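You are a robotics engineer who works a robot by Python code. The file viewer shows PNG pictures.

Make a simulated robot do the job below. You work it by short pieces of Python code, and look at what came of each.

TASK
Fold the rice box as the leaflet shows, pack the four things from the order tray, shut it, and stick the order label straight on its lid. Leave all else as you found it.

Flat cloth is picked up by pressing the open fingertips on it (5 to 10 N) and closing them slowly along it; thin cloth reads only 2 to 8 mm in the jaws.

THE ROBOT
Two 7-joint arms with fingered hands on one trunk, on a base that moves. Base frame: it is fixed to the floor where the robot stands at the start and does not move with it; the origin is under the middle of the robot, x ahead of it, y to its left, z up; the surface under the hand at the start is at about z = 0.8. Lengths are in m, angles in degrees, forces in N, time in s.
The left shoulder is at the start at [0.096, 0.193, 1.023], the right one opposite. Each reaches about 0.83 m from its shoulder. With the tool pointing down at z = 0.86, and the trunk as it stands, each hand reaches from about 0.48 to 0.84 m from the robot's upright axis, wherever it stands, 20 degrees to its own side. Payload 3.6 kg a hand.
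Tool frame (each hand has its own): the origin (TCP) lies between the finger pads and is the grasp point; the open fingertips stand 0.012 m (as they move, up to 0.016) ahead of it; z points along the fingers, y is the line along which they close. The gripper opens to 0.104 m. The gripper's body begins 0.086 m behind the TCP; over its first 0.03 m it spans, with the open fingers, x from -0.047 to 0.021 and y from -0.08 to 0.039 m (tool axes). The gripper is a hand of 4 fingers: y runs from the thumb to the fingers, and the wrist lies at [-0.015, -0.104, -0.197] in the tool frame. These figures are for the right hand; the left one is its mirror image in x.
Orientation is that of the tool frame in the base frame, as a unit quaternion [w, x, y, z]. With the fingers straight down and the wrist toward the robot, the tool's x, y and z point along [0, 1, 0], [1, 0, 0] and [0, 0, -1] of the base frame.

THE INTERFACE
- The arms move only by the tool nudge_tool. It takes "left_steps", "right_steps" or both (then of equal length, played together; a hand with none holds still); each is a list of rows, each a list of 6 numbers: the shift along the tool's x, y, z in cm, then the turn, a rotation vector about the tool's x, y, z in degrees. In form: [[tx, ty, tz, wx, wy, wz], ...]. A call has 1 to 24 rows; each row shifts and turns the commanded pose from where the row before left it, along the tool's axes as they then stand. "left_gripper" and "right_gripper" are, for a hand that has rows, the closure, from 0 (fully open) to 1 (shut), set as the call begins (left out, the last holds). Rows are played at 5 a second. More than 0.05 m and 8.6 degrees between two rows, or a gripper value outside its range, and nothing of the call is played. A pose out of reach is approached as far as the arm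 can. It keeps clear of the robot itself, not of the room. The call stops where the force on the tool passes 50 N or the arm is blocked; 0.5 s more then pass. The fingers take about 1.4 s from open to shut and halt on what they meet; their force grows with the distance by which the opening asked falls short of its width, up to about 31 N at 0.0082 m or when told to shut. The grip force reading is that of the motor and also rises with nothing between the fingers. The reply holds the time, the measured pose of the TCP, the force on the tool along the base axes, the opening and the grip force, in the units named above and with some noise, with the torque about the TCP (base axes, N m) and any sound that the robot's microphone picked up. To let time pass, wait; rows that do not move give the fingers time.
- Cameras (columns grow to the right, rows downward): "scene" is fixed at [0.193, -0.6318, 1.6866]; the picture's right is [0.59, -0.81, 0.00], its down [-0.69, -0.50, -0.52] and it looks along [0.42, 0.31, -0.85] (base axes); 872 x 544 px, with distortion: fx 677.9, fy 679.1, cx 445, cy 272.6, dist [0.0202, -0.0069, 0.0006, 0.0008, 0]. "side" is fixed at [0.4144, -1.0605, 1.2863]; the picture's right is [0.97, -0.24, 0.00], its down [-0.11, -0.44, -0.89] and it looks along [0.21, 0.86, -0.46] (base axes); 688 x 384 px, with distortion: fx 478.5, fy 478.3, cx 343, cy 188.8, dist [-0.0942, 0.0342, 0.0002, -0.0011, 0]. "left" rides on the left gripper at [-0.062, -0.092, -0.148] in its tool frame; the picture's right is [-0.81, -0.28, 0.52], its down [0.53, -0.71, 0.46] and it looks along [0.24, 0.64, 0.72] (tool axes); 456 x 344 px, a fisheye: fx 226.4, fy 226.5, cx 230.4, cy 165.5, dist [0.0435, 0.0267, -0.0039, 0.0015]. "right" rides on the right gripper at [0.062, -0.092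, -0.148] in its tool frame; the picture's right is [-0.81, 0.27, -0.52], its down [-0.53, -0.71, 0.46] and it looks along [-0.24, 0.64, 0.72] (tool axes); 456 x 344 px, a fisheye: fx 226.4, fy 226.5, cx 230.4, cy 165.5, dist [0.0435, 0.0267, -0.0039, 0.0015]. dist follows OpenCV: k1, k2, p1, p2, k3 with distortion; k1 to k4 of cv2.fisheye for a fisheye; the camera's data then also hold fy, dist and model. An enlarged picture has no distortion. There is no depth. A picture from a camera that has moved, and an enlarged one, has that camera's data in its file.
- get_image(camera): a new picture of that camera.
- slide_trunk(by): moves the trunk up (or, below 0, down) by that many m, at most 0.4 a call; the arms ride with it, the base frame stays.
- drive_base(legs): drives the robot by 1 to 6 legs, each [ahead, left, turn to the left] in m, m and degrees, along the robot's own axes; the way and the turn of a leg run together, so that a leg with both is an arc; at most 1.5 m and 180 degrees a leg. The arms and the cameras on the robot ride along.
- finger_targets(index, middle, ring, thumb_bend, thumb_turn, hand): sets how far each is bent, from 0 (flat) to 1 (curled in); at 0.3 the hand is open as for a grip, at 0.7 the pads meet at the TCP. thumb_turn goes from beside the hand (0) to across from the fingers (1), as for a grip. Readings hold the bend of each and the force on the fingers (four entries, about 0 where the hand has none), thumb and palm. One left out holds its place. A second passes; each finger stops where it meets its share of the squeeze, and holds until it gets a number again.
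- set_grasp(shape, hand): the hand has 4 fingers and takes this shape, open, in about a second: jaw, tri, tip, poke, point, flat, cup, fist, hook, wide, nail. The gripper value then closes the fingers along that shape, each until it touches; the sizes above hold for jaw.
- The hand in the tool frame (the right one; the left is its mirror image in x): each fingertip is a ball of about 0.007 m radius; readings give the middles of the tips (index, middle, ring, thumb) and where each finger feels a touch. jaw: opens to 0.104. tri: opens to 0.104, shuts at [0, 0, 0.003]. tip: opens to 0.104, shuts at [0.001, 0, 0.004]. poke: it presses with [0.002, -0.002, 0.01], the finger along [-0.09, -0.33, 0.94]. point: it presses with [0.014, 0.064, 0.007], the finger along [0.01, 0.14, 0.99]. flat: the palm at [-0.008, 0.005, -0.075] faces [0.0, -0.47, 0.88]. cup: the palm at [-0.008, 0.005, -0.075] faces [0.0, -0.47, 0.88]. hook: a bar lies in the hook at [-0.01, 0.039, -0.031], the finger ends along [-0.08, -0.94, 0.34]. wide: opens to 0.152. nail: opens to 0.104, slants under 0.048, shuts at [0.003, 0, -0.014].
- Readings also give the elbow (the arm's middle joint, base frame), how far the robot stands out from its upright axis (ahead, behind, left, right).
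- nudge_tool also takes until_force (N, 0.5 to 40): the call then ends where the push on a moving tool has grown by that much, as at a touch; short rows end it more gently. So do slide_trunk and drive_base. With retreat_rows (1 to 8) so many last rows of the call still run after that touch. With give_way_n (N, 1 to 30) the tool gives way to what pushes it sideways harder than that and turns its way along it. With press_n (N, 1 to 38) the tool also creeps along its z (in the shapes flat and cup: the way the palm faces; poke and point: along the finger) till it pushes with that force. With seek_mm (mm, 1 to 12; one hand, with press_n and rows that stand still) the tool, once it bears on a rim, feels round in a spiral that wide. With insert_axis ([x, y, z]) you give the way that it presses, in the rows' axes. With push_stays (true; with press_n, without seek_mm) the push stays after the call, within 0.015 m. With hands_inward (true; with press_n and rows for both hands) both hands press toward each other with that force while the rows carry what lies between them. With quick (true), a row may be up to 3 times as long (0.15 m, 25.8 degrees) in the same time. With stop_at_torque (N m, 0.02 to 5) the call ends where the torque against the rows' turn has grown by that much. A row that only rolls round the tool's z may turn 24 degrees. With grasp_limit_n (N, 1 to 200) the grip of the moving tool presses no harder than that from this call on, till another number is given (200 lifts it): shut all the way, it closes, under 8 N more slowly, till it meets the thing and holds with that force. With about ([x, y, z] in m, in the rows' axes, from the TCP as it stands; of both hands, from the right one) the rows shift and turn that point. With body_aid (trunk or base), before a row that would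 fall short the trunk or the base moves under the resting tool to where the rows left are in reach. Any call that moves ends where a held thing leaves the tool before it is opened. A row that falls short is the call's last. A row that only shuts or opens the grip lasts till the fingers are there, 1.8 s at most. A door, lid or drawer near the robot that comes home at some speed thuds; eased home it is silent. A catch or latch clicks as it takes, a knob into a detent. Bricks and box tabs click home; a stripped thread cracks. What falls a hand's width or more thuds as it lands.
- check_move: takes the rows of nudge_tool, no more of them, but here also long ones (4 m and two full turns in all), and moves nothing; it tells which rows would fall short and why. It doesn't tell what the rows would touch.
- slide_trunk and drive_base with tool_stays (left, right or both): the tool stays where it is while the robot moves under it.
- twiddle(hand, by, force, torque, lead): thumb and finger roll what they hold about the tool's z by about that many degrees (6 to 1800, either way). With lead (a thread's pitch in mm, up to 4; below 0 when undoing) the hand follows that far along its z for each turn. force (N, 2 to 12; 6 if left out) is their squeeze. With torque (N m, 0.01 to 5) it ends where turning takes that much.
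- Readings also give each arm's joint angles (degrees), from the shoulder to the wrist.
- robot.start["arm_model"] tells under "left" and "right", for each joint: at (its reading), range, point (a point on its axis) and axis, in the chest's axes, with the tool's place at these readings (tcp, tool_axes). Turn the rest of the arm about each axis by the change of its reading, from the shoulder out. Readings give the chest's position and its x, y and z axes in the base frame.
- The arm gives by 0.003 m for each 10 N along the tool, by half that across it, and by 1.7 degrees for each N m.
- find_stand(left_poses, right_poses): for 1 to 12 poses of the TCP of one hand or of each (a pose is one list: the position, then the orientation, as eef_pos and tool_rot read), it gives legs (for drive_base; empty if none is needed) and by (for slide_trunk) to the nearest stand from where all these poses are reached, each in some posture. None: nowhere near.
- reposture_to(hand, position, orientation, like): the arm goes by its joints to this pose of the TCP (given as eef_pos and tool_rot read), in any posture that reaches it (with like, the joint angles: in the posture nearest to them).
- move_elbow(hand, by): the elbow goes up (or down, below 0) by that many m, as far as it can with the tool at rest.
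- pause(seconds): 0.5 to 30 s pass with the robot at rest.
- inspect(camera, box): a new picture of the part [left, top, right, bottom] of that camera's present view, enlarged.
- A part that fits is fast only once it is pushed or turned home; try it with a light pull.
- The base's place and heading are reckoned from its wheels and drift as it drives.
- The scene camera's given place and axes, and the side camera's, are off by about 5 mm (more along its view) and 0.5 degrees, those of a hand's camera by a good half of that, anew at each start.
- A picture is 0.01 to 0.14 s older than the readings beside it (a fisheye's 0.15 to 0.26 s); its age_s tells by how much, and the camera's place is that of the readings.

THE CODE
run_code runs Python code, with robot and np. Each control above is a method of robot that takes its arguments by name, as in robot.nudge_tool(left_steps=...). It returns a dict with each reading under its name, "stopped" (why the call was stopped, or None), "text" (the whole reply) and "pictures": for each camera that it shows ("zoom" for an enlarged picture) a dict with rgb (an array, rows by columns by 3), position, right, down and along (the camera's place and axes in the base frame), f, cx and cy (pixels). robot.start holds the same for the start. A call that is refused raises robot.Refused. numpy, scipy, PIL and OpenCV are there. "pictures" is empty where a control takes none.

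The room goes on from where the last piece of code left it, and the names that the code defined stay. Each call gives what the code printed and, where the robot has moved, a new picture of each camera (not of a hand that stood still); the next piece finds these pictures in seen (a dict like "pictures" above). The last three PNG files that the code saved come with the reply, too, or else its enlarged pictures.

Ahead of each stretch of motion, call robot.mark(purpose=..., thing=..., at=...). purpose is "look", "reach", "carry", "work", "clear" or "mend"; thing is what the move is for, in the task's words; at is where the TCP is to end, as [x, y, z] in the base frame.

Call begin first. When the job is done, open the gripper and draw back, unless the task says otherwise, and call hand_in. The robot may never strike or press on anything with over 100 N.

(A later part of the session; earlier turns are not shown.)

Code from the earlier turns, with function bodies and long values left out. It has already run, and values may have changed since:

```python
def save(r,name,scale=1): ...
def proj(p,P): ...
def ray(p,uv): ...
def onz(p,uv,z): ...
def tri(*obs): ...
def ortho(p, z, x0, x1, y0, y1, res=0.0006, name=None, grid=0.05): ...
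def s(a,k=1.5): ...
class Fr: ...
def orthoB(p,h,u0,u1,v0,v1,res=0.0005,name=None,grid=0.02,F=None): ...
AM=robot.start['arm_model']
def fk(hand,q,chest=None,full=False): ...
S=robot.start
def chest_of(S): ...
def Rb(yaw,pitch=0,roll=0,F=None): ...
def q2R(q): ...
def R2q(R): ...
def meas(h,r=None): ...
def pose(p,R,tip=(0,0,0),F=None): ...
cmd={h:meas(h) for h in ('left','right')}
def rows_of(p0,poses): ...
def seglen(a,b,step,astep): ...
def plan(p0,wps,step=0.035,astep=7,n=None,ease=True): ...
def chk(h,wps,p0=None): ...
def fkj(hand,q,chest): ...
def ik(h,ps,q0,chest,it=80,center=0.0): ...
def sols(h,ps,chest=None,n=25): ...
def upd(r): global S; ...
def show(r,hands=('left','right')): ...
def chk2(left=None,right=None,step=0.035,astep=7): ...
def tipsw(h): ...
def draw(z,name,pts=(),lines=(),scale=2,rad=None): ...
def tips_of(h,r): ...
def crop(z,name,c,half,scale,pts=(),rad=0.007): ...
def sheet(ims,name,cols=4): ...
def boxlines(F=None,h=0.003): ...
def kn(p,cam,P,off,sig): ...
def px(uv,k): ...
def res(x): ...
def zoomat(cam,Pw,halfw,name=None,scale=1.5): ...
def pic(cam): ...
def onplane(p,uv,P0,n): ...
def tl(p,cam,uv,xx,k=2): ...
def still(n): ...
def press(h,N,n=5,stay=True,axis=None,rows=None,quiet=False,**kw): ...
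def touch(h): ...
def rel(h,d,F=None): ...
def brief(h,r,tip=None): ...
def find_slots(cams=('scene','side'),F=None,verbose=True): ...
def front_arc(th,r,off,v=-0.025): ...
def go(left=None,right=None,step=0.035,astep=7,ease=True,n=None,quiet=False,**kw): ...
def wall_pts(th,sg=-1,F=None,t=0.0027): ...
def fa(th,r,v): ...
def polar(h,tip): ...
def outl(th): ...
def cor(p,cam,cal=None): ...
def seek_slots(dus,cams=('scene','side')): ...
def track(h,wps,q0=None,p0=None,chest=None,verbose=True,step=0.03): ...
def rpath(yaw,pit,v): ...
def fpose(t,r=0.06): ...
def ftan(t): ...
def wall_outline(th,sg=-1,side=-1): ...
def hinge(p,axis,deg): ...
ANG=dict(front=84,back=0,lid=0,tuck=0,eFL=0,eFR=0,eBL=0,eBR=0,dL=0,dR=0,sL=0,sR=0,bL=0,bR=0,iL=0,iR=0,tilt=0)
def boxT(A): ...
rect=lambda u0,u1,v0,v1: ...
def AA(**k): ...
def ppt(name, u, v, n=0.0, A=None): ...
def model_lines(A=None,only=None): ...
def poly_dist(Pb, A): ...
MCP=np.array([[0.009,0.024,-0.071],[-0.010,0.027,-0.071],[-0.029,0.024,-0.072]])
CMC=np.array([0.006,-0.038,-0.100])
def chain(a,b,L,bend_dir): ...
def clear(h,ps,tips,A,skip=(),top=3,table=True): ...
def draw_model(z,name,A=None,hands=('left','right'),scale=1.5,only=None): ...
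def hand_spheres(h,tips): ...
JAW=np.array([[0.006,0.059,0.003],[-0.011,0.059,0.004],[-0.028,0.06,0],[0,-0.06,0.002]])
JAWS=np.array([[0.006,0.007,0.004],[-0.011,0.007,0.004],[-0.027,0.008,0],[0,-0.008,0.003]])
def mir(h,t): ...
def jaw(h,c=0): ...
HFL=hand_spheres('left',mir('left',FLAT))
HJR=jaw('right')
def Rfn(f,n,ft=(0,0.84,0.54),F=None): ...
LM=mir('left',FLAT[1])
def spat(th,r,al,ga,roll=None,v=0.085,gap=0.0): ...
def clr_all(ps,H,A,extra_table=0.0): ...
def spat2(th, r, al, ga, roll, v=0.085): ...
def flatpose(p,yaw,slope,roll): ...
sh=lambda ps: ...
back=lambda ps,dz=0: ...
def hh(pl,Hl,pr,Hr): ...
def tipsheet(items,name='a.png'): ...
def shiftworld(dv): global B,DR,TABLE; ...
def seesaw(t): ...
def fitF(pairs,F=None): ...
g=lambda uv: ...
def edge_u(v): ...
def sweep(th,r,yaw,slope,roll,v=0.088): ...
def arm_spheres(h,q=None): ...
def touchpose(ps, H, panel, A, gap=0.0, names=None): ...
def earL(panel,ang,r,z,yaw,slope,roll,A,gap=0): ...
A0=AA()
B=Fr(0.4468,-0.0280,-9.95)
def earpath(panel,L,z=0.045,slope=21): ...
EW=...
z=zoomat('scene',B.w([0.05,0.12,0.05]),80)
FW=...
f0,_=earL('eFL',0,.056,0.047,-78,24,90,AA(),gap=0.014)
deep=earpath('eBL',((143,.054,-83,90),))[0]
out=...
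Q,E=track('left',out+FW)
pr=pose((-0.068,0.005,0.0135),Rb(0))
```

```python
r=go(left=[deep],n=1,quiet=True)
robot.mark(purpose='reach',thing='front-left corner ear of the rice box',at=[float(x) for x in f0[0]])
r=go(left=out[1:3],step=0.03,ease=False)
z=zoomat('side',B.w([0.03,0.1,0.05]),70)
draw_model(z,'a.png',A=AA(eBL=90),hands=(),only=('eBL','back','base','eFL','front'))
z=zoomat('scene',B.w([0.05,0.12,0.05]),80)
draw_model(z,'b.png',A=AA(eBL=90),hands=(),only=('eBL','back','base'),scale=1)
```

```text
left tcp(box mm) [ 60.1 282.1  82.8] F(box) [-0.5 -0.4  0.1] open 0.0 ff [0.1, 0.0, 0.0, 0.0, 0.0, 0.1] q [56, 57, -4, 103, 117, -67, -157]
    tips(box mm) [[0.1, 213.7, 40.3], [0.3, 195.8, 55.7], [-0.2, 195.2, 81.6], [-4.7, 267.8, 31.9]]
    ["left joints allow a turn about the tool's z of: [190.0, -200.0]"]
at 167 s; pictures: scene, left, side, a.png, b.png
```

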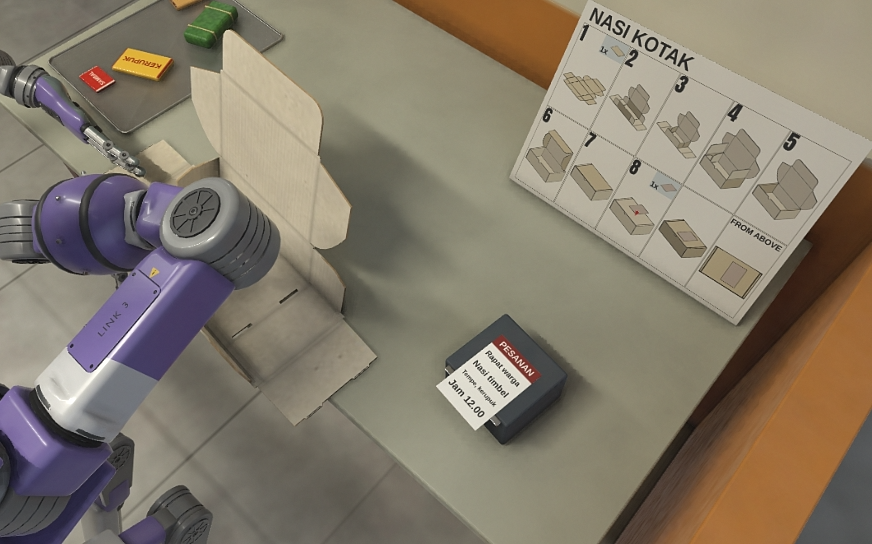

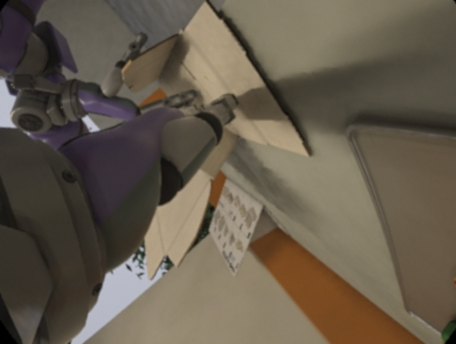

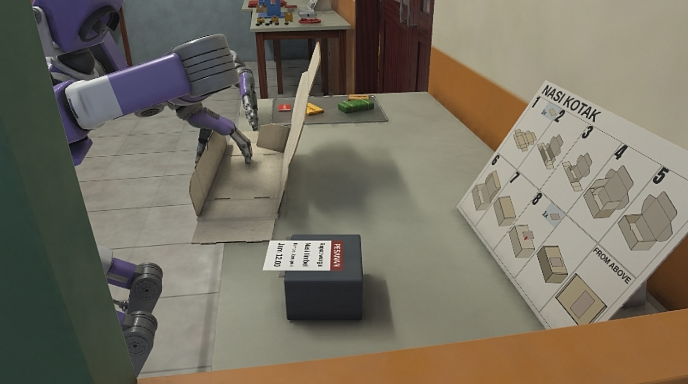

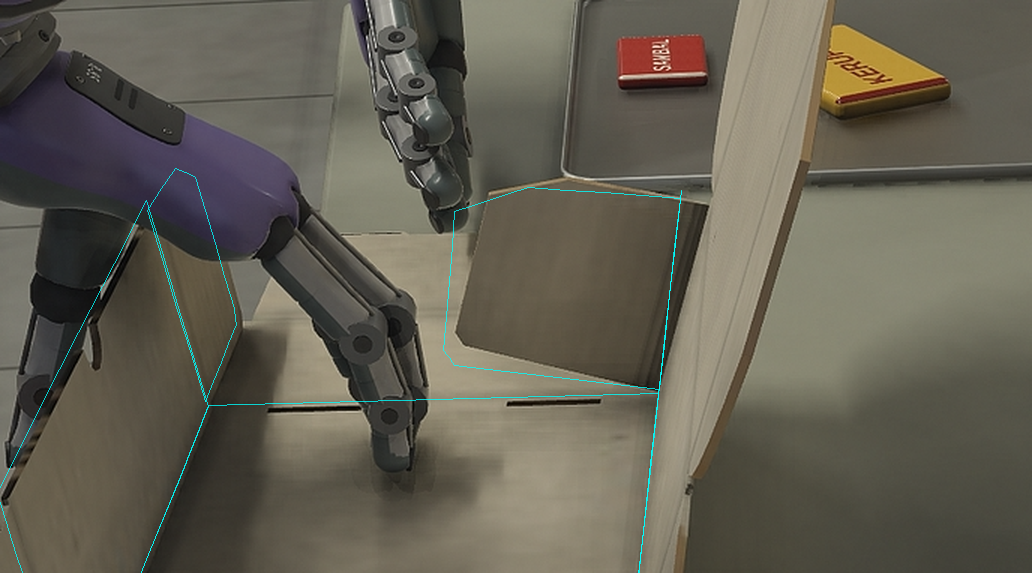

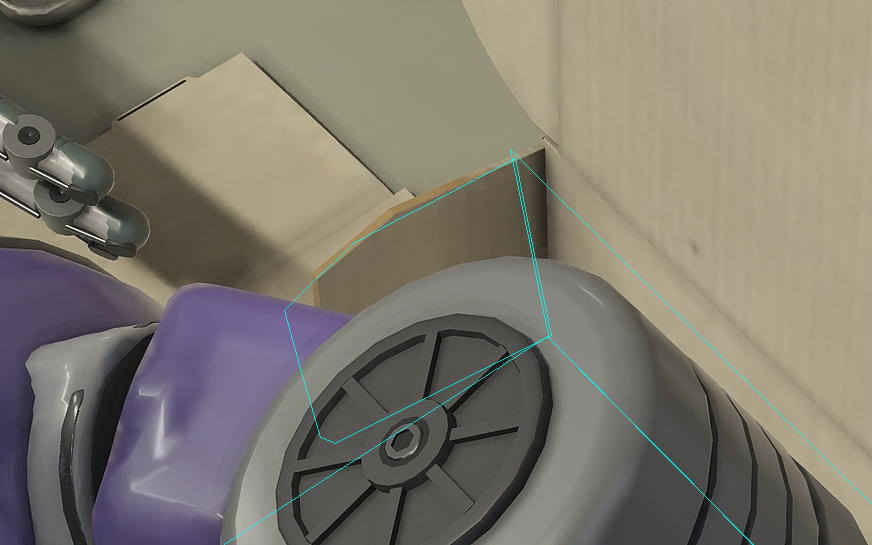

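```python
ANG.update(back=74,eBL=90)
cmd['right']=meas('right')
pR=B.b(cmd['right'][0]); R_=Rb(0)
RW=[pose((pR[0],pR[1]-0.004,pR[2]+0.019),R_),pose((-0.070,0.010,pR[2]+0.019),R_),pose((-0.070,0.003,pR[2]+0.009),R_)]
r=go(left=out[3:],right=RW,step=0.03)
r=press('right',18,n=3)
z=zoomat('side',B.w([0.0,0.1,0.05]),70)
draw_model(z,'a.png',A=AA(),hands=('left',),only=('eBL','back','base','eFL','front'))
```

```text
left tcp(box mm) [-54.1 261.5  73.6] F(box) [ 0.3 -0.2 -0.4] open 0.0 ff [0.0, 0.0, 0.0, 0.0, 0.1, 0.0] q [16, 56, 30, 126, 118, -65, -155]
    tips(box mm) [[-112.4, 192.7, 29.6], [-112.0, 174.5, 44.6], [-112.5, 173.4, 70.5], [-118.3, 246.9, 22.1]]
right tcp(box mm) [-71.3   2.3  16.3] F(box) [-1.1  2.1  6.3] open 0.104 ff [0.0, 6.5, 0.0, 0.1, 0.0, 0.1] q [143, 20, -104, 140, 66, -95, 130]
    tips(box mm) [[-13.1, 8.4, 10.7], [-10.8, -7.0, 10.6], [-10.8, -24.1, 14.4], [-131.4, 2.1, 16.8]]
    ["left joints allow a turn about the tool's z of: [50.0, -170.0]", "right joints allow a turn about the tool's z of: [50.0, -20.0]"]
right tcp(box mm) [-70.2   1.8  14.6] F(box) [-2.9  1.7 14.8] open 0.1032 ff [0.0, 15.5, 0.0, 0.1, 0.0, 0.0] q [143, 19, -105, 140, 65, -96, 131]
    tips(box mm) [[-11.9, 7.9, 10.0], [-11.2, -8.6, 10.8], [-9.7, -24.6, 13.8], [-130.0, 1.9, 14.3]]
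    ["right joints allow a turn about the tool's z of: [50.0, -20.0]"]
at 171 s; pictures: scene, right, left, side, a.png
```

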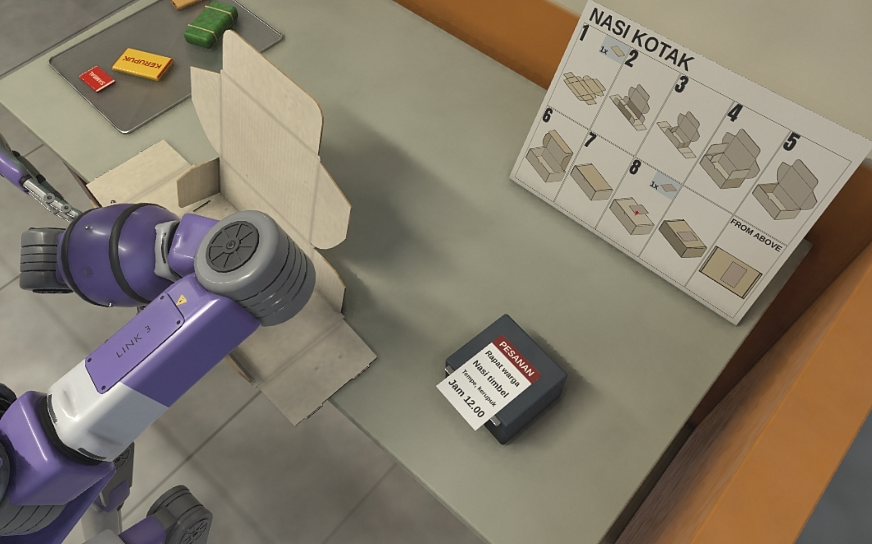

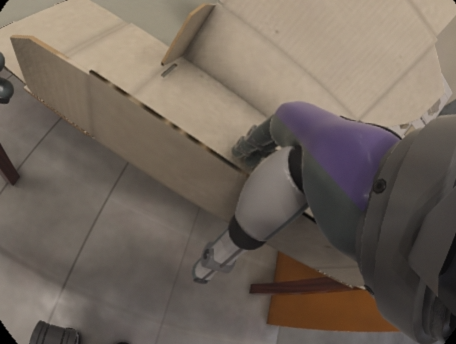

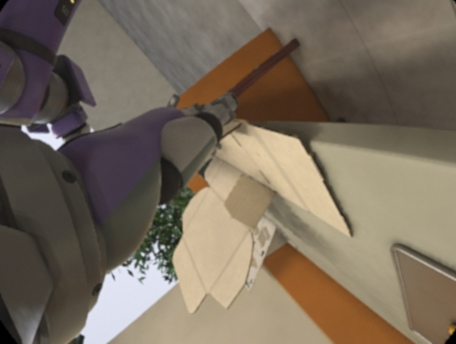

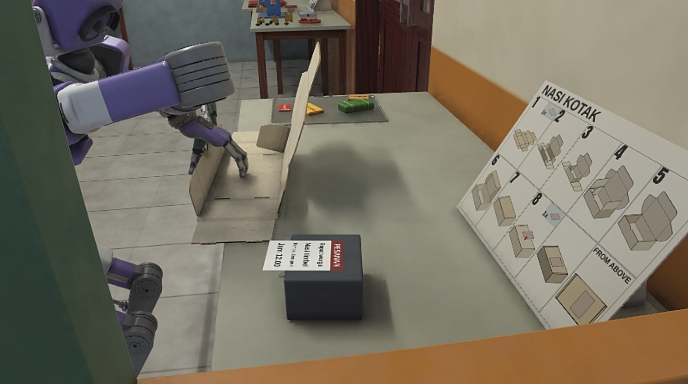

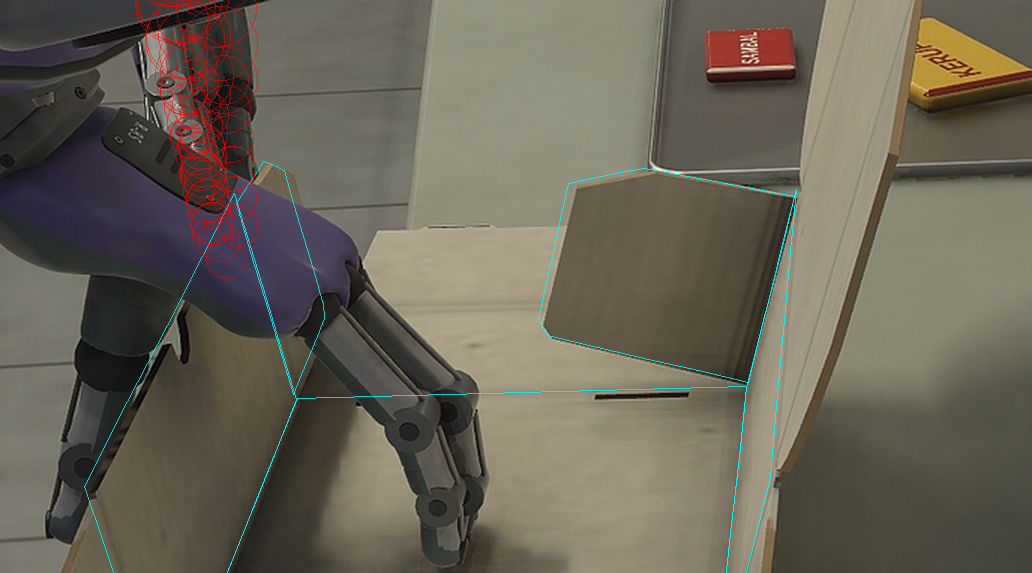

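```python
ANG.update(front=82)
FW=earpath('eFL',((0,.056,-80,90),(25,.056,-80,90),(50,.055,-80,90),(75,.054,-82,90),(100,.054,-84,90),(120,.054,-86,90),(141,.054,-88,90)),slope=24)
robot.mark(purpose='work',thing='front-left corner ear of the rice box',at=[float(x) for x in FW[-1][0]])
r=go(left=FW,n=11)
z=zoomat('side',B.w([0.0,0.1,0.05]),70)
draw_model(z,'a.png',A=AA(eFL=136),hands=(),only=('eBL','back','base','eFL','front'))
z=cor(r['pictures']['right'],'right') if 'right' in r['pictures'] else pic('right')
z=zoomat('right',B.w([-0.05,0.1,0.05]),70)
draw_model(z,'b.png',A=AA(eFL=136),hands=(),only=('eBL','back','base','eFL','front'),scale=2)
```

```text
left tcp(box mm) [ 28.  160.3  76. ] F(box) [-0.2  1.8  0.9] open 0.0 ff [0.0, 0.9, 0.1, 0.0, 0.0, 0.0] q [59, 56, -16, 119, 110, -59, -143]
    tips(box mm) [[-42.3, 100.8, 36.1], [-39.6, 83.7, 52.9], [-42.7, 81.7, 77.0], [-40.7, 155.3, 28.6]]
    ["left joints allow a turn about the tool's z of: [90.0, -190.0]"]
at 173 s; pictures: scene, left, side, a.png, b.png
```

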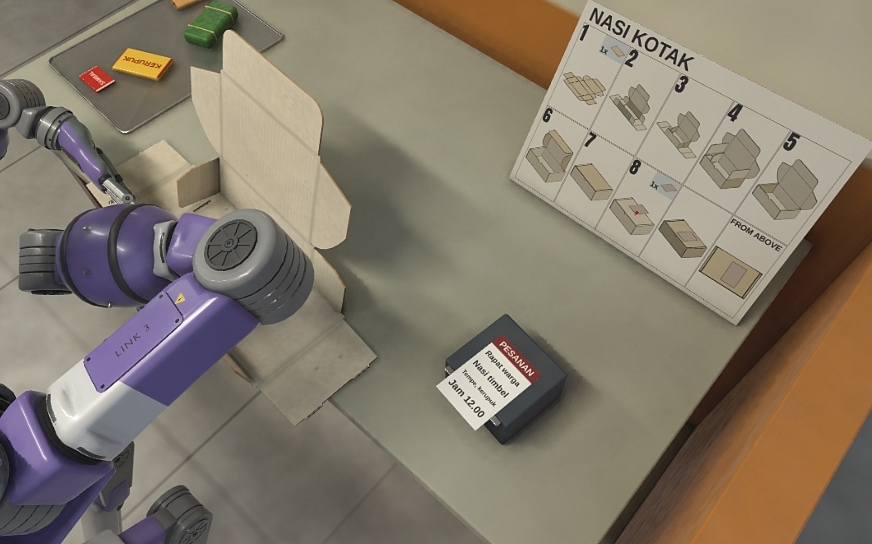

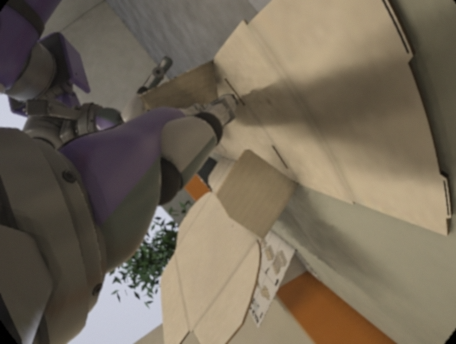

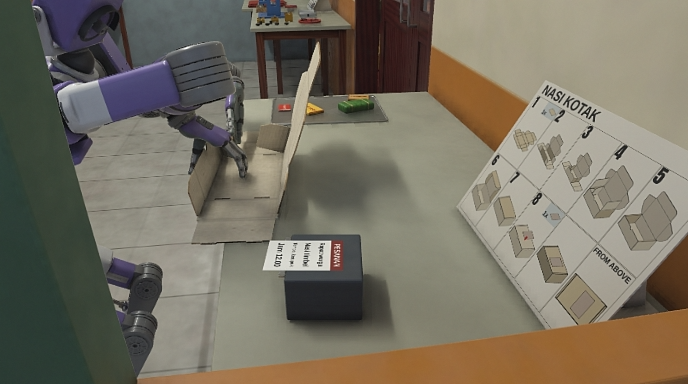

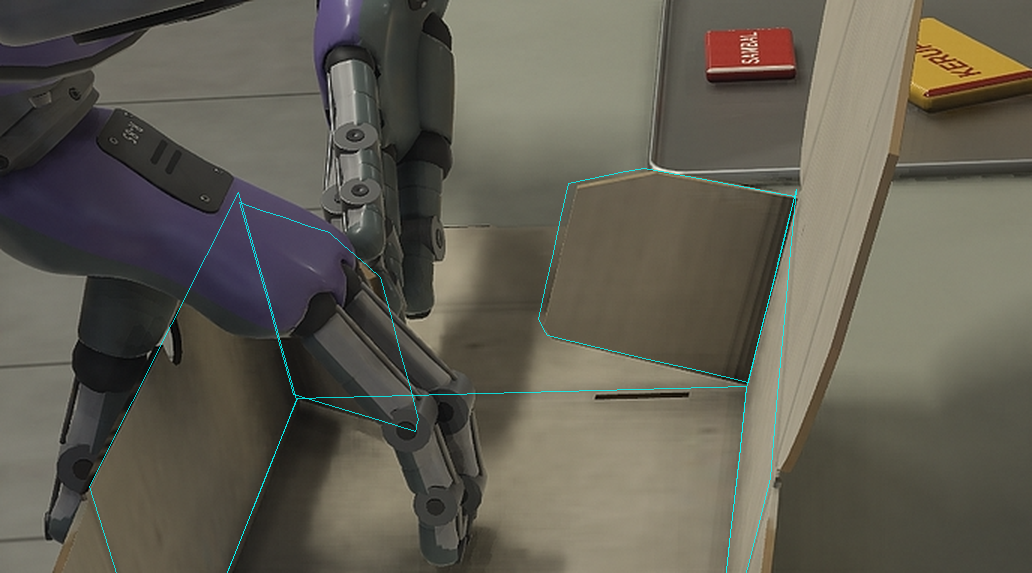

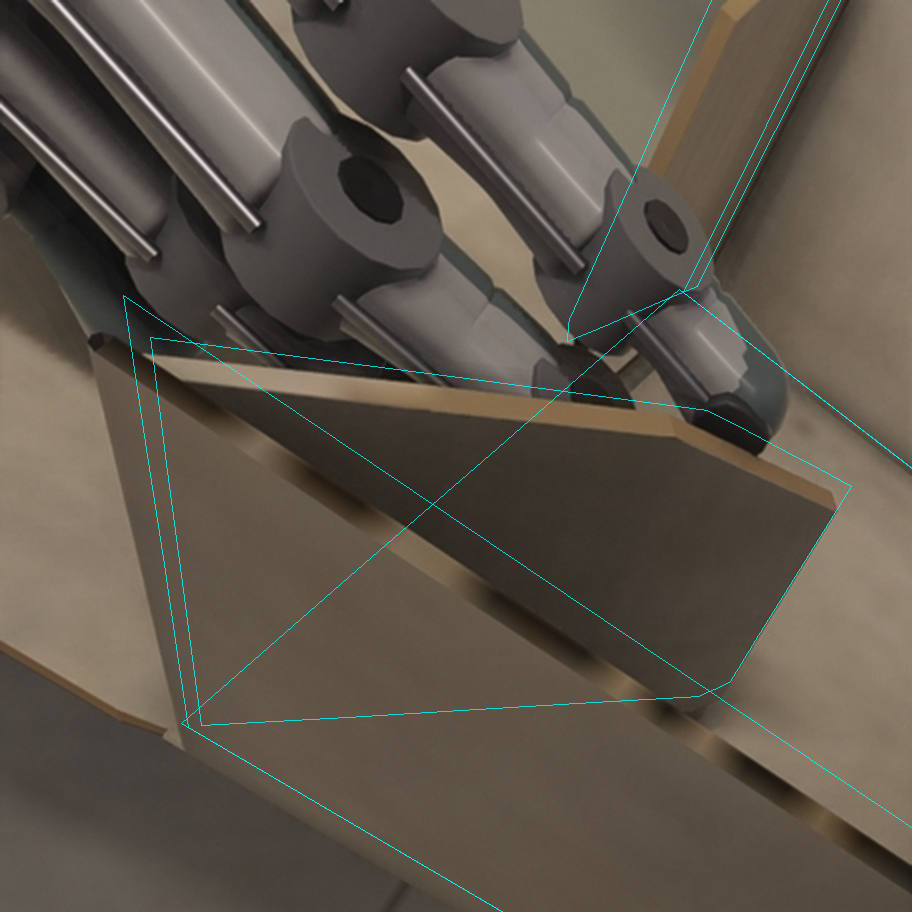

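```python
ANG.update(front=80,eFL=90)
zs=zoomat('scene',np.array([0.54,-0.48,0.86]),90,name='a.png')
zd=zoomat('side',np.array([0.54,-0.48,0.86]),80,name='b.png')
```

```text
at 173 s; pictures: a.png, b.png
```

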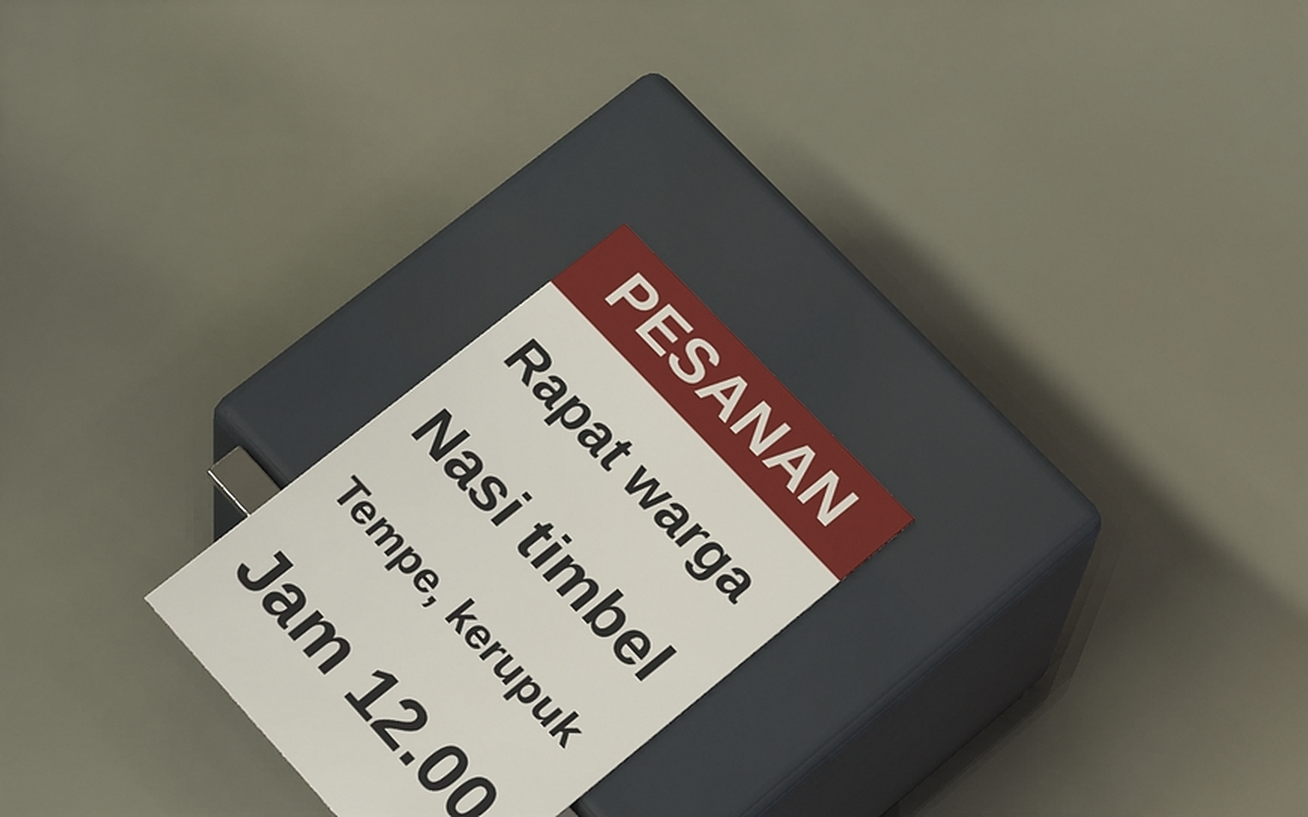

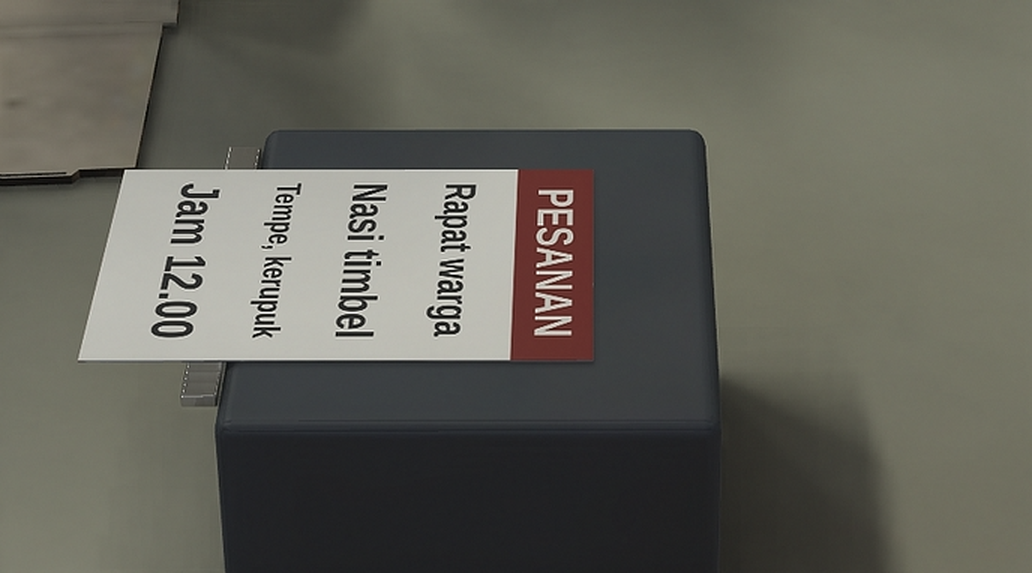

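```python
pairs={'TL':((627,224),(594,169)),'TR':((916,521),(594,360)),'BL':((145,598),(124,170)),'rL':((553,282),(519,169)),'rR':((840,580),(510,360)),
       'dFL':((214,408),(266,132)),'dBL':((655,72),(704,131)),'dBR':((1102,520),(721,428))}
LP={}
for k,(a,b) in pairs.items():
    X_,e=tri((zs,px(a,1.5)),(zd,px(b,1.5))); LP[k]=X_; print(k,X_.round(4),np.round(e,4),B.b(X_).round(3))
zl=np.mean([LP[k][2] for k in('TL','TR','BL','rL','rR')])
LP['BR']=onz(zd,px((78,360),1.5),zl); LP['dFR']=onz(zd,px((215,428),1.5),zl-0.002)
print(LP['BR'],B.b(LP['BR']),LP['dFR'],B.b(LP['dFR']))
print('len',np.linalg.norm(LP['TL']-LP['BL']),'wid',np.linalg.norm(LP['TL']-LP['TR']),'deg',np.degrees(np.arctan2(*(LP['TL']-LP['BL'])[[1,0]])))
print('edge',edge_u(-0.28),edge_u(-0.2),edge_u(0),edge_u(0.2),edge_u(0.28))
print(JAW,JAWS,MCP,CMC)
```

```text
TL [ 0.5709 -0.461   0.8758] [0. 0.] [ 0.197 -0.405  0.076]
TR [ 0.5526 -0.5349  0.8756] [0.0001 0.0001] [ 0.192 -0.481  0.076]
BL [ 0.46   -0.4334  0.8751] [0. 0.] [ 0.083 -0.397  0.075]
rL [ 0.5531 -0.4567  0.8757] [0. 0.] [ 0.179 -0.404  0.076]
rR [ 0.535  -0.5301  0.8754] [0.0002 0.0002] [ 0.174 -0.479  0.075]
dFL [ 0.4968 -0.4212  0.8731] [0.0004 0.0004] [ 0.117 -0.379  0.073]
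dBL [ 0.6022 -0.4469  0.8728] [0.0004 0.0004] [ 0.225 -0.386  0.073]
dBR [ 0.5741 -0.561   0.8726] [0.0004 0.0004] [ 0.217 -0.503  0.073]
[ 0.44221068 -0.5076341   0.8755356 ] [ 0.07835506 -0.47321286  0.0755356 ] [ 0.46867054 -0.53605773  0.8735356 ] [ 0.10932822 -0.49663701  0.0735356 ]
len 0.11421925256494747 wid 0.0760638409741679 deg -13.992510639905811
edge -0.013143470636710296 -0.020825834184334705 -0.04003174305339573 -0.05923765192245674 -0.06692001547008115
[[ 0.006  0.059  0.003]
 [-0.011  0.059  0.004]
 [-0.028  0.06   0.   ]
 [ 0.    -0.06   0.002]] [[ 0.006  0.007  0.004]
 [-0.011  0.007  0.004]
 [-0.027  0.008  0.   ]
 [ 0.    -0.008  0.003]] [[ 0.009  0.024 -0.071]
 [-0.01   0.027 -0.071]
 [-0.029  0.024 -0.072]] [ 0.006 -0.038 -0.1  ]
at 173 s; pictures: none, as the robot has not moved
```

```python
DISP=Fr(0.5355,-0.4915,-14.0)
def disp_d(Pw):
    q=DISP.b(Pw); d1=np.linalg.norm(np.maximum(np.abs(q-[0,0,0.0375])-[0.057,0.061,0.0375],0),axis=1)
    d2=np.linalg.norm(np.maximum(np.abs(q-[-0.06,0,0.075])-[0.03,0.04,0.001],0),axis=1); return np.minimum(d1,d2)
print(DISP.b(np.array([LP[k] for k in LP])).round(3))
SH={h:chest_of(S)[0]+chest_of(S)[1]@np.array(AM[h]['point'][1]) for h in('left','right')}; print(SH)
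def wrist(h,ps): return ps[0]+ps[1]@mir(h,(-0.015,-0.104,-0.197))
def contact(ps,H,panel,A):
    T=boxT(A)[panel]; nm,C,rr=H; Pb=B.b(ps[0]+C@ps[1].T); d=poly_dist(Pb,A)[panel]-rr; i=d.argmin()
    q=(np.r_[Pb[i],1]@np.linalg.inv(T).T)[:3]; return nm[i],(q*1000).round()
def earJ(h,panel,ang,r,z,R,H,tip,A,gap=0):
    A=dict(A); A[panel]=ang; sg=1 if panel[1]=='B' else -1; sv=1 if panel[2]=='L' else -1
    p=ppt(panel,sg*(0.079+z),sv*(0.119+r),-0.01,A)
    return touchpose(pose(p,R,tip),H,panel,A,gap),A
import itertools
def score(panel,ang,c,yaw,pitch,roll,tipi,A0,r=0.056,z=0.05):
    H=HJ[c]; tip=(JAW+(JAWS-JAW)*c)[tipi]
    ps,A=earJ('right',panel,ang,r,z,Rb(yaw,pitch,roll),H,tip,A0)
    cl=clear('right',ps,H,A,skip=(panel,),top=1)[0]; nm,q=contact(ps,H,panel,A)
    dd=(disp_d(ps[0]+H[1]@ps[1].T)-H[2]).min(); w=np.linalg.norm(wrist('right',ps)-SH['right'])
    return cl,nm,int(abs(q[0])-79),int(abs(q[1])-119),int(dd*1000),round(w,3)
HJ={c:jaw('right',c) for c in (0,0.5,0.75,1.0)}
A0=AA()
for c,yaw,pitch,roll in ((1.0,80,35,0),(1.0,70,40,0),(1.0,60,40,15),(0.75,75,30,0),(0.5,75,25,0),(1.0,90,35,-15)):
    print(c,yaw,pitch,roll)
    for ang in (0,30,60,90,115,140): print('   ',ang,score('eBR',ang,c,yaw,pitch,roll,0,A0))
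```

```text
[[ 0.027  0.038  0.076]
 [ 0.027 -0.038  0.076]
 [-0.087  0.038  0.075]
 [ 0.009  0.038  0.076]
 [ 0.009 -0.038  0.075]
 [-0.055  0.059  0.073]
 [ 0.054  0.059  0.073]
 [ 0.054 -0.058  0.073]
 [-0.087 -0.038  0.076]
 [-0.054 -0.059  0.074]]
{'left': array([0.08707112, 0.194476  , 1.02329422]), 'right': array([ 0.08660888, -0.190724  ,  1.02340978])}
1.0 80 35 0
    0 ((13, 'dR', 'idx1'), 'idx2', 75, 51, 27, np.float64(0.456))
    30 ((9, 'dR', 'ring1'), 'idx2', 75, 55, 36, np.float64(0.43))
    60 ((14, 'dR', 'ring2'), 'idx2', 67, 57, 53, np.float64(0.4))
    90 ((23, 'dR', 'ring2'), 'mid2', 70, 42, 73, np.float64(0.375))
    115 ((24, 'back', 'ring3'), 'mid2', 70, 47, 87, np.float64(0.365))
    140 ((22, 'back', 'ring3'), 'ring3', 71, 36, 98, np.float64(0.361))
1.0 70 40 0
    0 ((15, 'dR', 'idx1'), 'idx2', 76, 53, 14, np.float64(0.425))
    30 ((14, 'dR', 'mid1'), 'idx2', 76, 57, 37, np.float64(0.397))
    60 ((20, 'dR', 'ring2'), 'idx2', 68, 57, 63, np.float64(0.367))
    90 ((24, 'dR', 'ring2'), 'idx2', 68, 60, 85, np.float64(0.343))
    115 ((24, 'back', 'ring3'), 'mid2', 71, 45, 97, np.float64(0.333))
    140 ((20, 'back', 'ring3'), 'ring3', 71, 31, 106, np.float64(0.331))
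1.0 60 40 15
    0 ((17, 'dR', 'idx1'), 'th3', 46, 78, 2, np.float64(0.438))
    30 ((14, 'dR', 'mid1'), 'idx2', 69, 54, 24, np.float64(0.41))
    60 ((16, 'dR', 'ring1'), 'idx2', 69, 55, 48, np.float64(0.381))
    90 ((20, 'dR', 'ring2'), 'idx2', 69, 57, 69, np.float64(0.358))
    115 ((20, 'back', 'ring2'), 'mid2', 68, 41, 80, np.float64(0.349))
    140 ((20, 'back', 'ring2'), 'ring2', 74, 30, 90, np.float64(0.345))
0.75 75 30 0
    0 ((14, 'dR', 'idx1'), 'idx2', 75, 51, 38, np.float64(0.437))
    30 ((12, 'dR', 'mid1'), 'idx2', 75, 56, 51, np.float64(0.41))
    60 ((17, 'dR', 'ring2'), 'idx2', 67, 56, 72, np.float64(0.381))
    90 ((23, 'dR', 'ring2'), 'idx2', 67, 60, 92, np.float64(0.356))
    115 ((23, 'back', 'ring3'), 'mid2', 70, 46, 104, np.float64(0.346))
    140 ((21, 'back', 'ring3'), 'ring3', 71, 33, 114, np.float64(0.342))
0.5 75 25 0
    0 ((11, 'TABLE', 'th3'), 'idx2', 76, 54, 49, np.float64(0.436))
    30 ((15, 'dR', 'mid1'), 'idx2', 68, 54, 63, np.float64(0.408))
    60 ((19, 'dR', 'ring2'), 'idx2', 68, 57, 82, np.float64(0.379))
    90 ((23, 'dR', 'ring2'), 'idx2', 68, 60, 101, np.float64(0.354))
    115 ((22, 'back', 'ring3'), 'mid2', 71, 46, 112, np.float64(0.345))
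    140 ((20, 'back', 'ring3'), 'ring3', 71, 33, 121, np.float64(0.341))
1.0 90 35 -15
    0 ((10, 'dR', 'mid1'), 'idx2', 80, 52, 24, np.float64(0.446))
    30 ((8, 'dR', 'ring1'), 'idx2', 73, 57, 36, np.float64(0.42))
    60 ((20, 'dR', 'ring2'), 'idx2', 66, 60, 60, np.float64(0.386))
    90 ((28, 'dR', 'ring3'), 'mid2', 72, 47, 81, np.float64(0.36))
    115 ((26, 'back', 'ring3'), 'mid2', 72, 52, 95, np.float64(0.349))
    140 ((22, 'back', 'ring3'), 'ring3', 69, 34, 106, np.float64(0.347))
at 173 s; pictures: none, as the robot has not moved
```

```python
CC=0.57; HR=jaw('right',CC); TIPS=JAW+(JAWS-JAW)*CC; HJL=jaw('left',0); HJR=jaw('right',0)
def sc(h,ps,H,A,panel=None,skip=()):
    cl=clear(h,ps,H,A,skip=(panel,)+tuple(skip),top=2); out=[cl]
    if panel: nm,q=contact(ps,H,panel,A); out+=[nm,int(abs(q[0])-79),int(abs(q[1])-119)]
    return out+['disp',int(1000*(disp_d(ps[0]+H[1]@ps[1].T)-H[2]).min()),'w',round(float(np.linalg.norm(wrist(h,ps)-SH[h])),3)]
A0=AA()
print('hold')
for u,v,p in ((0.003,0.105,-2),(0.003,0.10,-2),(0.003,0.11,-2),(0.003,0.105,-6)):
    ps=pose((u,v-0.059,0.0105),Rb(-90,p),mir('left',JAW[1]+[0.011,0,0])); print(u,v,p,clear('left',ps,HJL,A0,top=5),(B.b(ps[0]+mir('left',JAW)@ps[1].T)*1000).round().tolist())
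print('back ear')
BE=[]
for ang,tipi,r_,z_,yaw,pi in ((0,0,.058,.048,80,33),(30,0,.058,.048,78,33),(60,0,.060,.047,76,33),(90,1,.056,.046,76,34),(115,2,.050,.044,78,35),(140,2,.056,.044,80,36)):
    ps,A=earJ('right','eBR',ang,r_,z_,Rb(yaw,pi,0),HR,TIPS[tipi],A0); BE.append(ps); print(ang,(B.b(ps[0])*1000).round(),sc('right',ps,HR,A,'eBR'))
print('front ear')
A1=AA(eBR=90); FE=[]
for ang,tipi,r_,z_,yaw,pi in ((0,2,.058,.052,104,40),(30,2,.058,.052,102,40),(60,2,.060,.05,100,39),(90,1,.056,.047,98,38),(115,0,.050,.046,96,37),(140,0,.056,.046,95,37)):
    ps,A=earJ('right','eFR',ang,r_,z_,Rb(yaw,pi,0),HR,TIPS[tipi],A1); FE.append(ps); print(ang,(B.b(ps[0])*1000).round(),sc('right',ps,HR,A,'eFR'))
```

```text
hold
0.003 0.105 -2 [(1, 'base', 'mid3'), (3, 'TABLE', 'mid3'), (6, 'sL', 'th3'), (12, 'eBL', 'palm'), (17, 'eFL', 'th1')] [[-3.0, 46.0, 11.0], [14.0, 46.0, 10.0], [31.0, 45.0, 14.0], [3.0, 165.0, 17.0]]
0.003 0.1 -2 [(1, 'base', 'mid3'), (3, 'TABLE', 'mid3'), (6, 'sL', 'th3'), (13, 'eFL', 'th1'), (15, 'eBL', 'palm')] [[-3.0, 41.0, 11.0], [14.0, 41.0, 10.0], [31.0, 40.0, 14.0], [3.0, 160.0, 17.0]]
0.003 0.11 -2 [(1, 'base', 'mid3'), (3, 'TABLE', 'mid3'), (6, 'sL', 'th3'), (9, 'eBL', 'palm'), (19, 'eFL', 'palm')] [[-3.0, 51.0, 11.0], [14.0, 51.0, 10.0], [31.0, 50.0, 14.0], [3.0, 170.0, 17.0]]
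0.003 0.105 -6 [(1, 'base', 'mid3'), (3, 'TABLE', 'mid3'), (15, 'eFL', 'th1'), (15, 'sL', 'th3'), (19, 'eBL', 'th1')] [[-3.0, 46.0, 11.0], [14.0, 46.0, 10.0], [31.0, 45.0, 14.0], [3.0, 164.0, 25.0]]
back ear
0 [ 111. -204.   31.] [[(5, 'TABLE', 'th3'), (20, 'dR', 'mid1')], 'idx2', 74, 58, 'disp', 18, 'w', 0.462]
30 [  78. -205.   40.] [[(11, 'iR', 'th3'), (14, 'TABLE', 'th3')], 'idx2', 66, 57, 'disp', 32, 'w', 0.425]
60 [  49. -190.   47.] [[(18, 'iR', 'th3'), (19, 'bR', 'th3')], 'idx2', 65, 62, 'disp', 57, 'w', 0.385]
90 [  21. -160.   49.] [[(20, 'sR', 'th3'), (23, 'TABLE', 'th3')], 'mid2', 63, 59, 'disp', 83, 'w', 0.348]
115 [  10. -129.   42.] [[(12, 'sR', 'th3'), (15, 'TABLE', 'th3')], 'mid2', 53, 71, 'disp', 91, 'w', 0.336]
140 [  18. -102.   39.] [[(9, 'base', 'th3'), (9, 'sR', 'th3')], 'ring2', 62, 62, 'disp', 94, 'w', 0.345]
front ear
0 [-122. -206.   32.] [[(34, 'iR', 'th3'), (38, 'bR', 'th3')], 'ring2', 71, 55, 'disp', 97, 'w', 0.341]
30 [ -94. -205.   37.] [[(11, 'iR', 'th3'), (18, 'bR', 'th3')], 'ring2', 71, 57, 'disp', 79, 'w', 0.357]
60 [ -67. -190.   41.] [[(9, 'iR', 'th3'), (10, 'bR', 'th3')], 'ring2', 69, 61, 'disp', 65, 'w', 0.365]
90 [ -39. -163.   44.] [[(13, 'sR', 'th3'), (15, 'TABLE', 'th3')], 'mid2', 65, 58, 'disp', 57, 'w', 0.369]
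115 [ -29. -133.   42.] [[(11, 'sR', 'th3'), (14, 'TABLE', 'th3')], 'idx2', 65, 53, 'disp', 69, 'w', 0.362]
140 [ -36. -107.   41.] [[(10, 'sR', 'th3'), (12, 'base', 'th3')], 'idx3', 46, 56, 'disp', 90, 'w', 0.346]
at 173 s; pictures: none, as the robot has not moved
```

```python
def earRpath(panel,L,A,gap=0,verbose=True):
    out=[]
    for ang,tipi,r_,z_,yaw,pi in L:
        ps,A_=earJ('right',panel,ang,r_,z_,Rb(yaw,pi,0),HR,TIPS[tipi],A,gap); out.append(ps)
        if verbose: print(ang,(B.b(ps[0])*1000).round(),sc('right',ps,HR,A_,panel))
    return out
BL_=((0,0,.056,.052,80,29),(30,0,.056,.050,78,30),(60,0,.058,.048,76,31),(90,1,.054,.047,76,33),(115,2,.044,.046,78,34),(140,2,.053,.046,80,35))
BE=earRpath('eBR',BL_,AA())
b0=earRpath('eBR',((0,0,.056,.056,80,28),),AA(),gap=0.012)[0]
LH=pose((0.003,0.043,0.0125),Rb(-90,-2),mir('left',JAW[1]+[0.011,0,0]))
L1=[flatpose((-0.030,0.140,0.058),-88,25,88)]
L2=[flatpose((-0.012,0.150,0.125),-88,26,55),pose((0.003,0.125,0.135),Rb(-90,14))]
L3=[pose((0.003,0.106,0.095),Rb(-90,2)),LH]
cmd['right']=meas('right')
R2=[pose((-0.066,0.0,0.075),Rb(2)),pose((-0.05,-0.02,0.118),Rb(10,2)),pose((-0.015,-0.10,0.125),Rb(42,10))]
R3=[pose((0.02,-0.19,0.11),Rb(68,22)),pose((0.075,-0.25,0.075),Rb(78,27)),pose((0.118,-0.235,0.052),Rb(80,28)),b0]
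A0=AA()
print('L2',[clear('left',ps,HFL,A0,top=1)[0] for ps in plan(L1[0],L2,0.03,15,ease=False)])
print('L3',[clear('left',ps,HJL,A0,top=1)[0] for ps in plan(L2[-1],L3,0.02,ease=False)])
print('R2',[clear('right',ps,HJR,A0,top=1)[0] for ps in plan(cmd['right'],R2,0.02,ease=False)])
print('R3',[sc('right',ps,HR,A0)[::2] for ps in plan(R2[-1],R3,0.02,ease=False)])
n=12
print([hh(a,HFL,b,HJR)[0] for a,b in zip(plan(L1[0],L2,n=n),plan(cmd['right'],R2,n=n))])
track('left',L1+L2+L3); Q,E=track('right',R2+R3+BE)
print(Q[::3].round())
chk2(left=L1+L2+L3); chk2(right=R2+R3+BE)
```

```text
0 [ 110. -203.   37.] [[(13, 'TABLE', 'th3'), (14, 'dR', 'mid1')], 'idx2', 78, 54, 'disp', 38, 'w', 0.456]
30 [  80. -204.   43.] [[(15, 'dR', 'mid1'), (15, 'iR', 'th3')], 'idx2', 68, 54, 'disp', 44, 'w', 0.422]
60 [  51. -190.   48.] [[(20, 'iR', 'th3'), (21, 'bR', 'th3')], 'idx2', 66, 60, 'disp', 63, 'w', 0.384]
90 [  23. -161.   50.] [[(21, 'sR', 'th3'), (24, 'TABLE', 'th3')], 'mid2', 64, 57, 'disp', 84, 'w', 0.349]
115 [  15. -132.   43.] [[(13, 'sR', 'th3'), (16, 'TABLE', 'th3')], 'mid2', 55, 65, 'disp', 89, 'w', 0.341]
140 [  20. -105.   41.] [[(11, 'sR', 'th3'), (12, 'base', 'th3')], 'ring2', 64, 59, 'disp', 94, 'w', 0.346]
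0 [ 122. -203.   38.] [[(14, 'TABLE', 'th3'), (14, 'dR', 'idx1')], 'idx2', 82, 53, 'disp', 42, 'w', 0.465]
L2 [(17, 'eFL', 'mid3'), (40, 'eFL', 'mid3'), (43, 'eFL', 'idx3'), (53, 'eFL', 'idx3'), (73, 'eFL', 'th3'), (89, 'eFL', 'th3'), (90, 'lid', 'ring3')]
L3 [(56, 'eBL', 'th3'), (46, 'eBL', 'th3'), (40, 'eBL', 'th3'), (35, 'eFL', 'th2'), (30, 'eFL', 'th2'), (21, 'base', 'mid3'), (3, 'base', 'mid3')]
R2 [(10, 'front', 'th1'), (16, 'front', 'th2'), (20, 'front', 'th2'), (19, 'front', 'th3'), (20, 'front', 'th3'), (29, 'front', 'th3'), (26, 'front', 'th3'), (25, 'front', 'th3'), (27, 'front', 'th3'), (32, 'front', 'th3'), (42, 'eFR', 'th3')]
R3 [[[(66, 'eFR', 'th3'), (67, 'front', 'th3')], 260, 0.243], [[(66, 'dR', 'ring2'), (67, 'lid', 'ring2')], 234, 0.257], [[(61, 'dR', 'ring2'), (65, 'lid', 'ring2')], 208, 0.277], [[(56, 'dR', 'ring3'), (63, 'eBR', 'ring3')], 183, 0.3], [[(51, 'dR', 'ring3'), (58, 'eBR', 'ring3')], 159, 0.325], [[(41, 'dR', 'ring2'), (48, 'eBR', 'ring3')], 137, 0.348], [[(33, 'dR', 'ring2'), (40, 'eBR', 'ring3')], 115, 0.371], [[(33, 'dR', 'ring2'), (35, 'eBR', 'ring3')], 95, 0.394], [[(30, 'eBR', 'mid3'), (36, 'dR', 'ring2')], 75, 0.418], [[(26, 'eBR', 'mid3'), (37, 'dR', 'mid1')], 62, 0.439], [[(14, 'eBR', 'idx3'), (29, 'dR', 'mid1')], 51, 0.454], [[(13, 'eBR', 'idx3'), (29, 'dR', 'mid1')], 42, 0.469], [[(12, 'eBR', 'idx3'), (22, 'TABLE', 'th3')], 41, 0.469], [[(11, 'eBR', 'idx2'), (14, 'TABLE', 'th3')], 42, 0.465]]
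[114, 117, 122, 132, 127, 116, 107, 98, 90, 83, 77, 74]
left err 0.0000 min margins [60, 65, 84, 29, 46, 30, 24] end [106, 42, -63, 105, 101, -79, -42] elbow z min 0.87
right err 0.0108 min margins [20, 44, 46, 0, 13, 19, 44] end [74, 77, -47, 121, 137, -33, -66] elbow z min 0.96
[[ 147.   21. -101.  140.   70.  -96.  128.]
 [ 149.   36.  -88.  143.   74.  -95.  104.]
 [ 138.   63.  -79.  144.   74.  -73.   60.]
 [ 122.   89.  -74.  136.   99.  -44.    0.]
 [ 112.   90.  -75.  112.  141.  -49.  -61.]
 [ 101.   76.  -66.   88.  146.  -61.  -77.]
 [  84.   82.  -54.  106.  147.  -47.  -75.]
 [  73.   84.  -49.  122.  145.  -32.  -73.]]
['every row is in reach']
['right hand would fall short: row 6, 7, 8, 9, 10, 11, 12, 13, 14, 15, 16 (row 6: joint 4 at its end (1 is at the shoulder); short by 0.013 m and 5.0 degrees; another posture of the arm reaches the last pose; with body_aid the robot looks for a place from which the rows are in reach)']
at 173 s; pictures: scene, side
```

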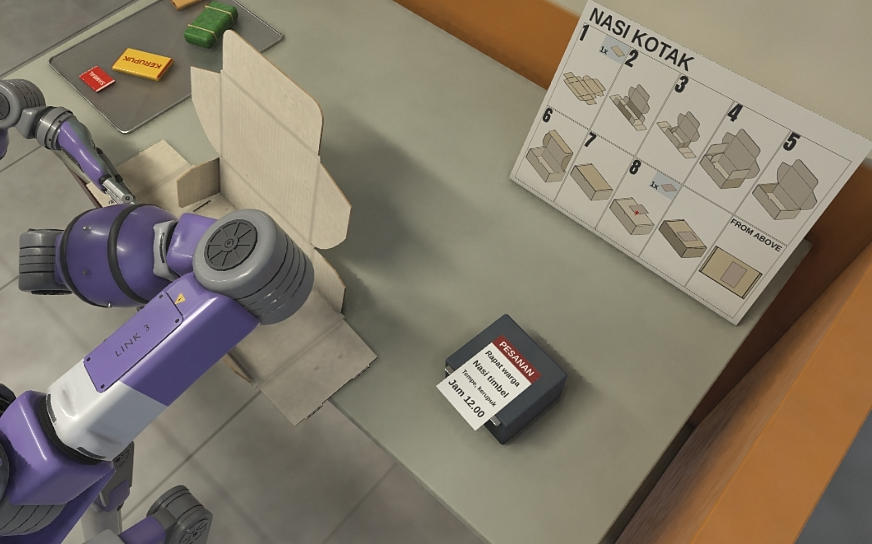

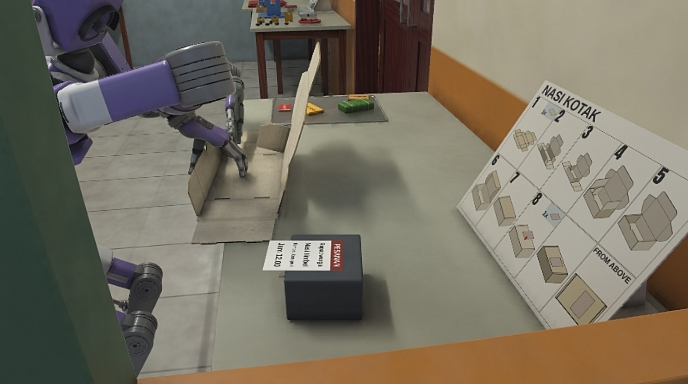

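```python
R2=[pose((-0.064,0.0,0.075),Rb(3)),pose((-0.035,-0.015,0.125),Rb(14,0)),pose((0.012,-0.085,0.135),Rb(48,6))]
R3=[pose((0.03,-0.19,0.115),Rb(70,20)),pose((0.075,-0.25,0.075),Rb(78,27)),pose((0.12,-0.236,0.052),Rb(80,28)),b0]
print('R2',[(clear('right',ps,HJR,A0,top=1)[0],sc('right',ps,HJR,A0)[-1]) for ps in plan(cmd['right'],R2,0.02,ease=False)])
print('R3',[sc('right',ps,HR,A0)[0][0] for ps in plan(R2[-1],R3,0.02,ease=False)])
n=12
print([hh(a,HFL,b,HJR)[0] for a,b in zip(plan(L1[0],L2,n=n),plan(cmd['right'],R2,n=n))])
Q,E=track('right',R2+R3+BE)
chk2(right=R2+R3)
```

```text
R2 [((10, 'front', 'th1'), 0.259), ((16, 'front', 'th2'), 0.26), ((18, 'front', 'th3'), 0.262), ((14, 'front', 'th3'), 0.264), ((19, 'front', 'th3'), 0.268), ((34, 'front', 'th3'), 0.275), ((37, 'front', 'th3'), 0.268), ((42, 'front', 'th3'), 0.265), ((50, 'front', 'th3'), 0.267), ((46, 'lid', 'ring3'), 0.274), ((41, 'lid', 'ring3'), 0.286)]
R3 [(52, 'lid', 'ring2'), (50, 'lid', 'ring2'), (48, 'dR', 'ring2'), (46, 'dR', 'ring3'), (44, 'dR', 'ring3'), (41, 'dR', 'ring3'), (32, 'dR', 'ring2'), (28, 'dR', 'ring2'), (30, 'dR', 'ring2'), (30, 'eBR', 'mid3'), (24, 'eBR', 'idx3'), (14, 'eBR', 'idx3'), (16, 'eBR', 'idx3'), (13, 'eBR', 'idx3'), (11, 'eBR', 'idx2')]
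[114, 117, 121, 127, 118, 107, 98, 88, 79, 70, 63, 59]
right err 0.0000 min margins [21, 44, 45, 4, 14, 19, 44] end [68, 76, -40, 121, 133, -35, -63] elbow z min 0.95
['every row is in reach']
at 173 s; pictures: scene, side
```

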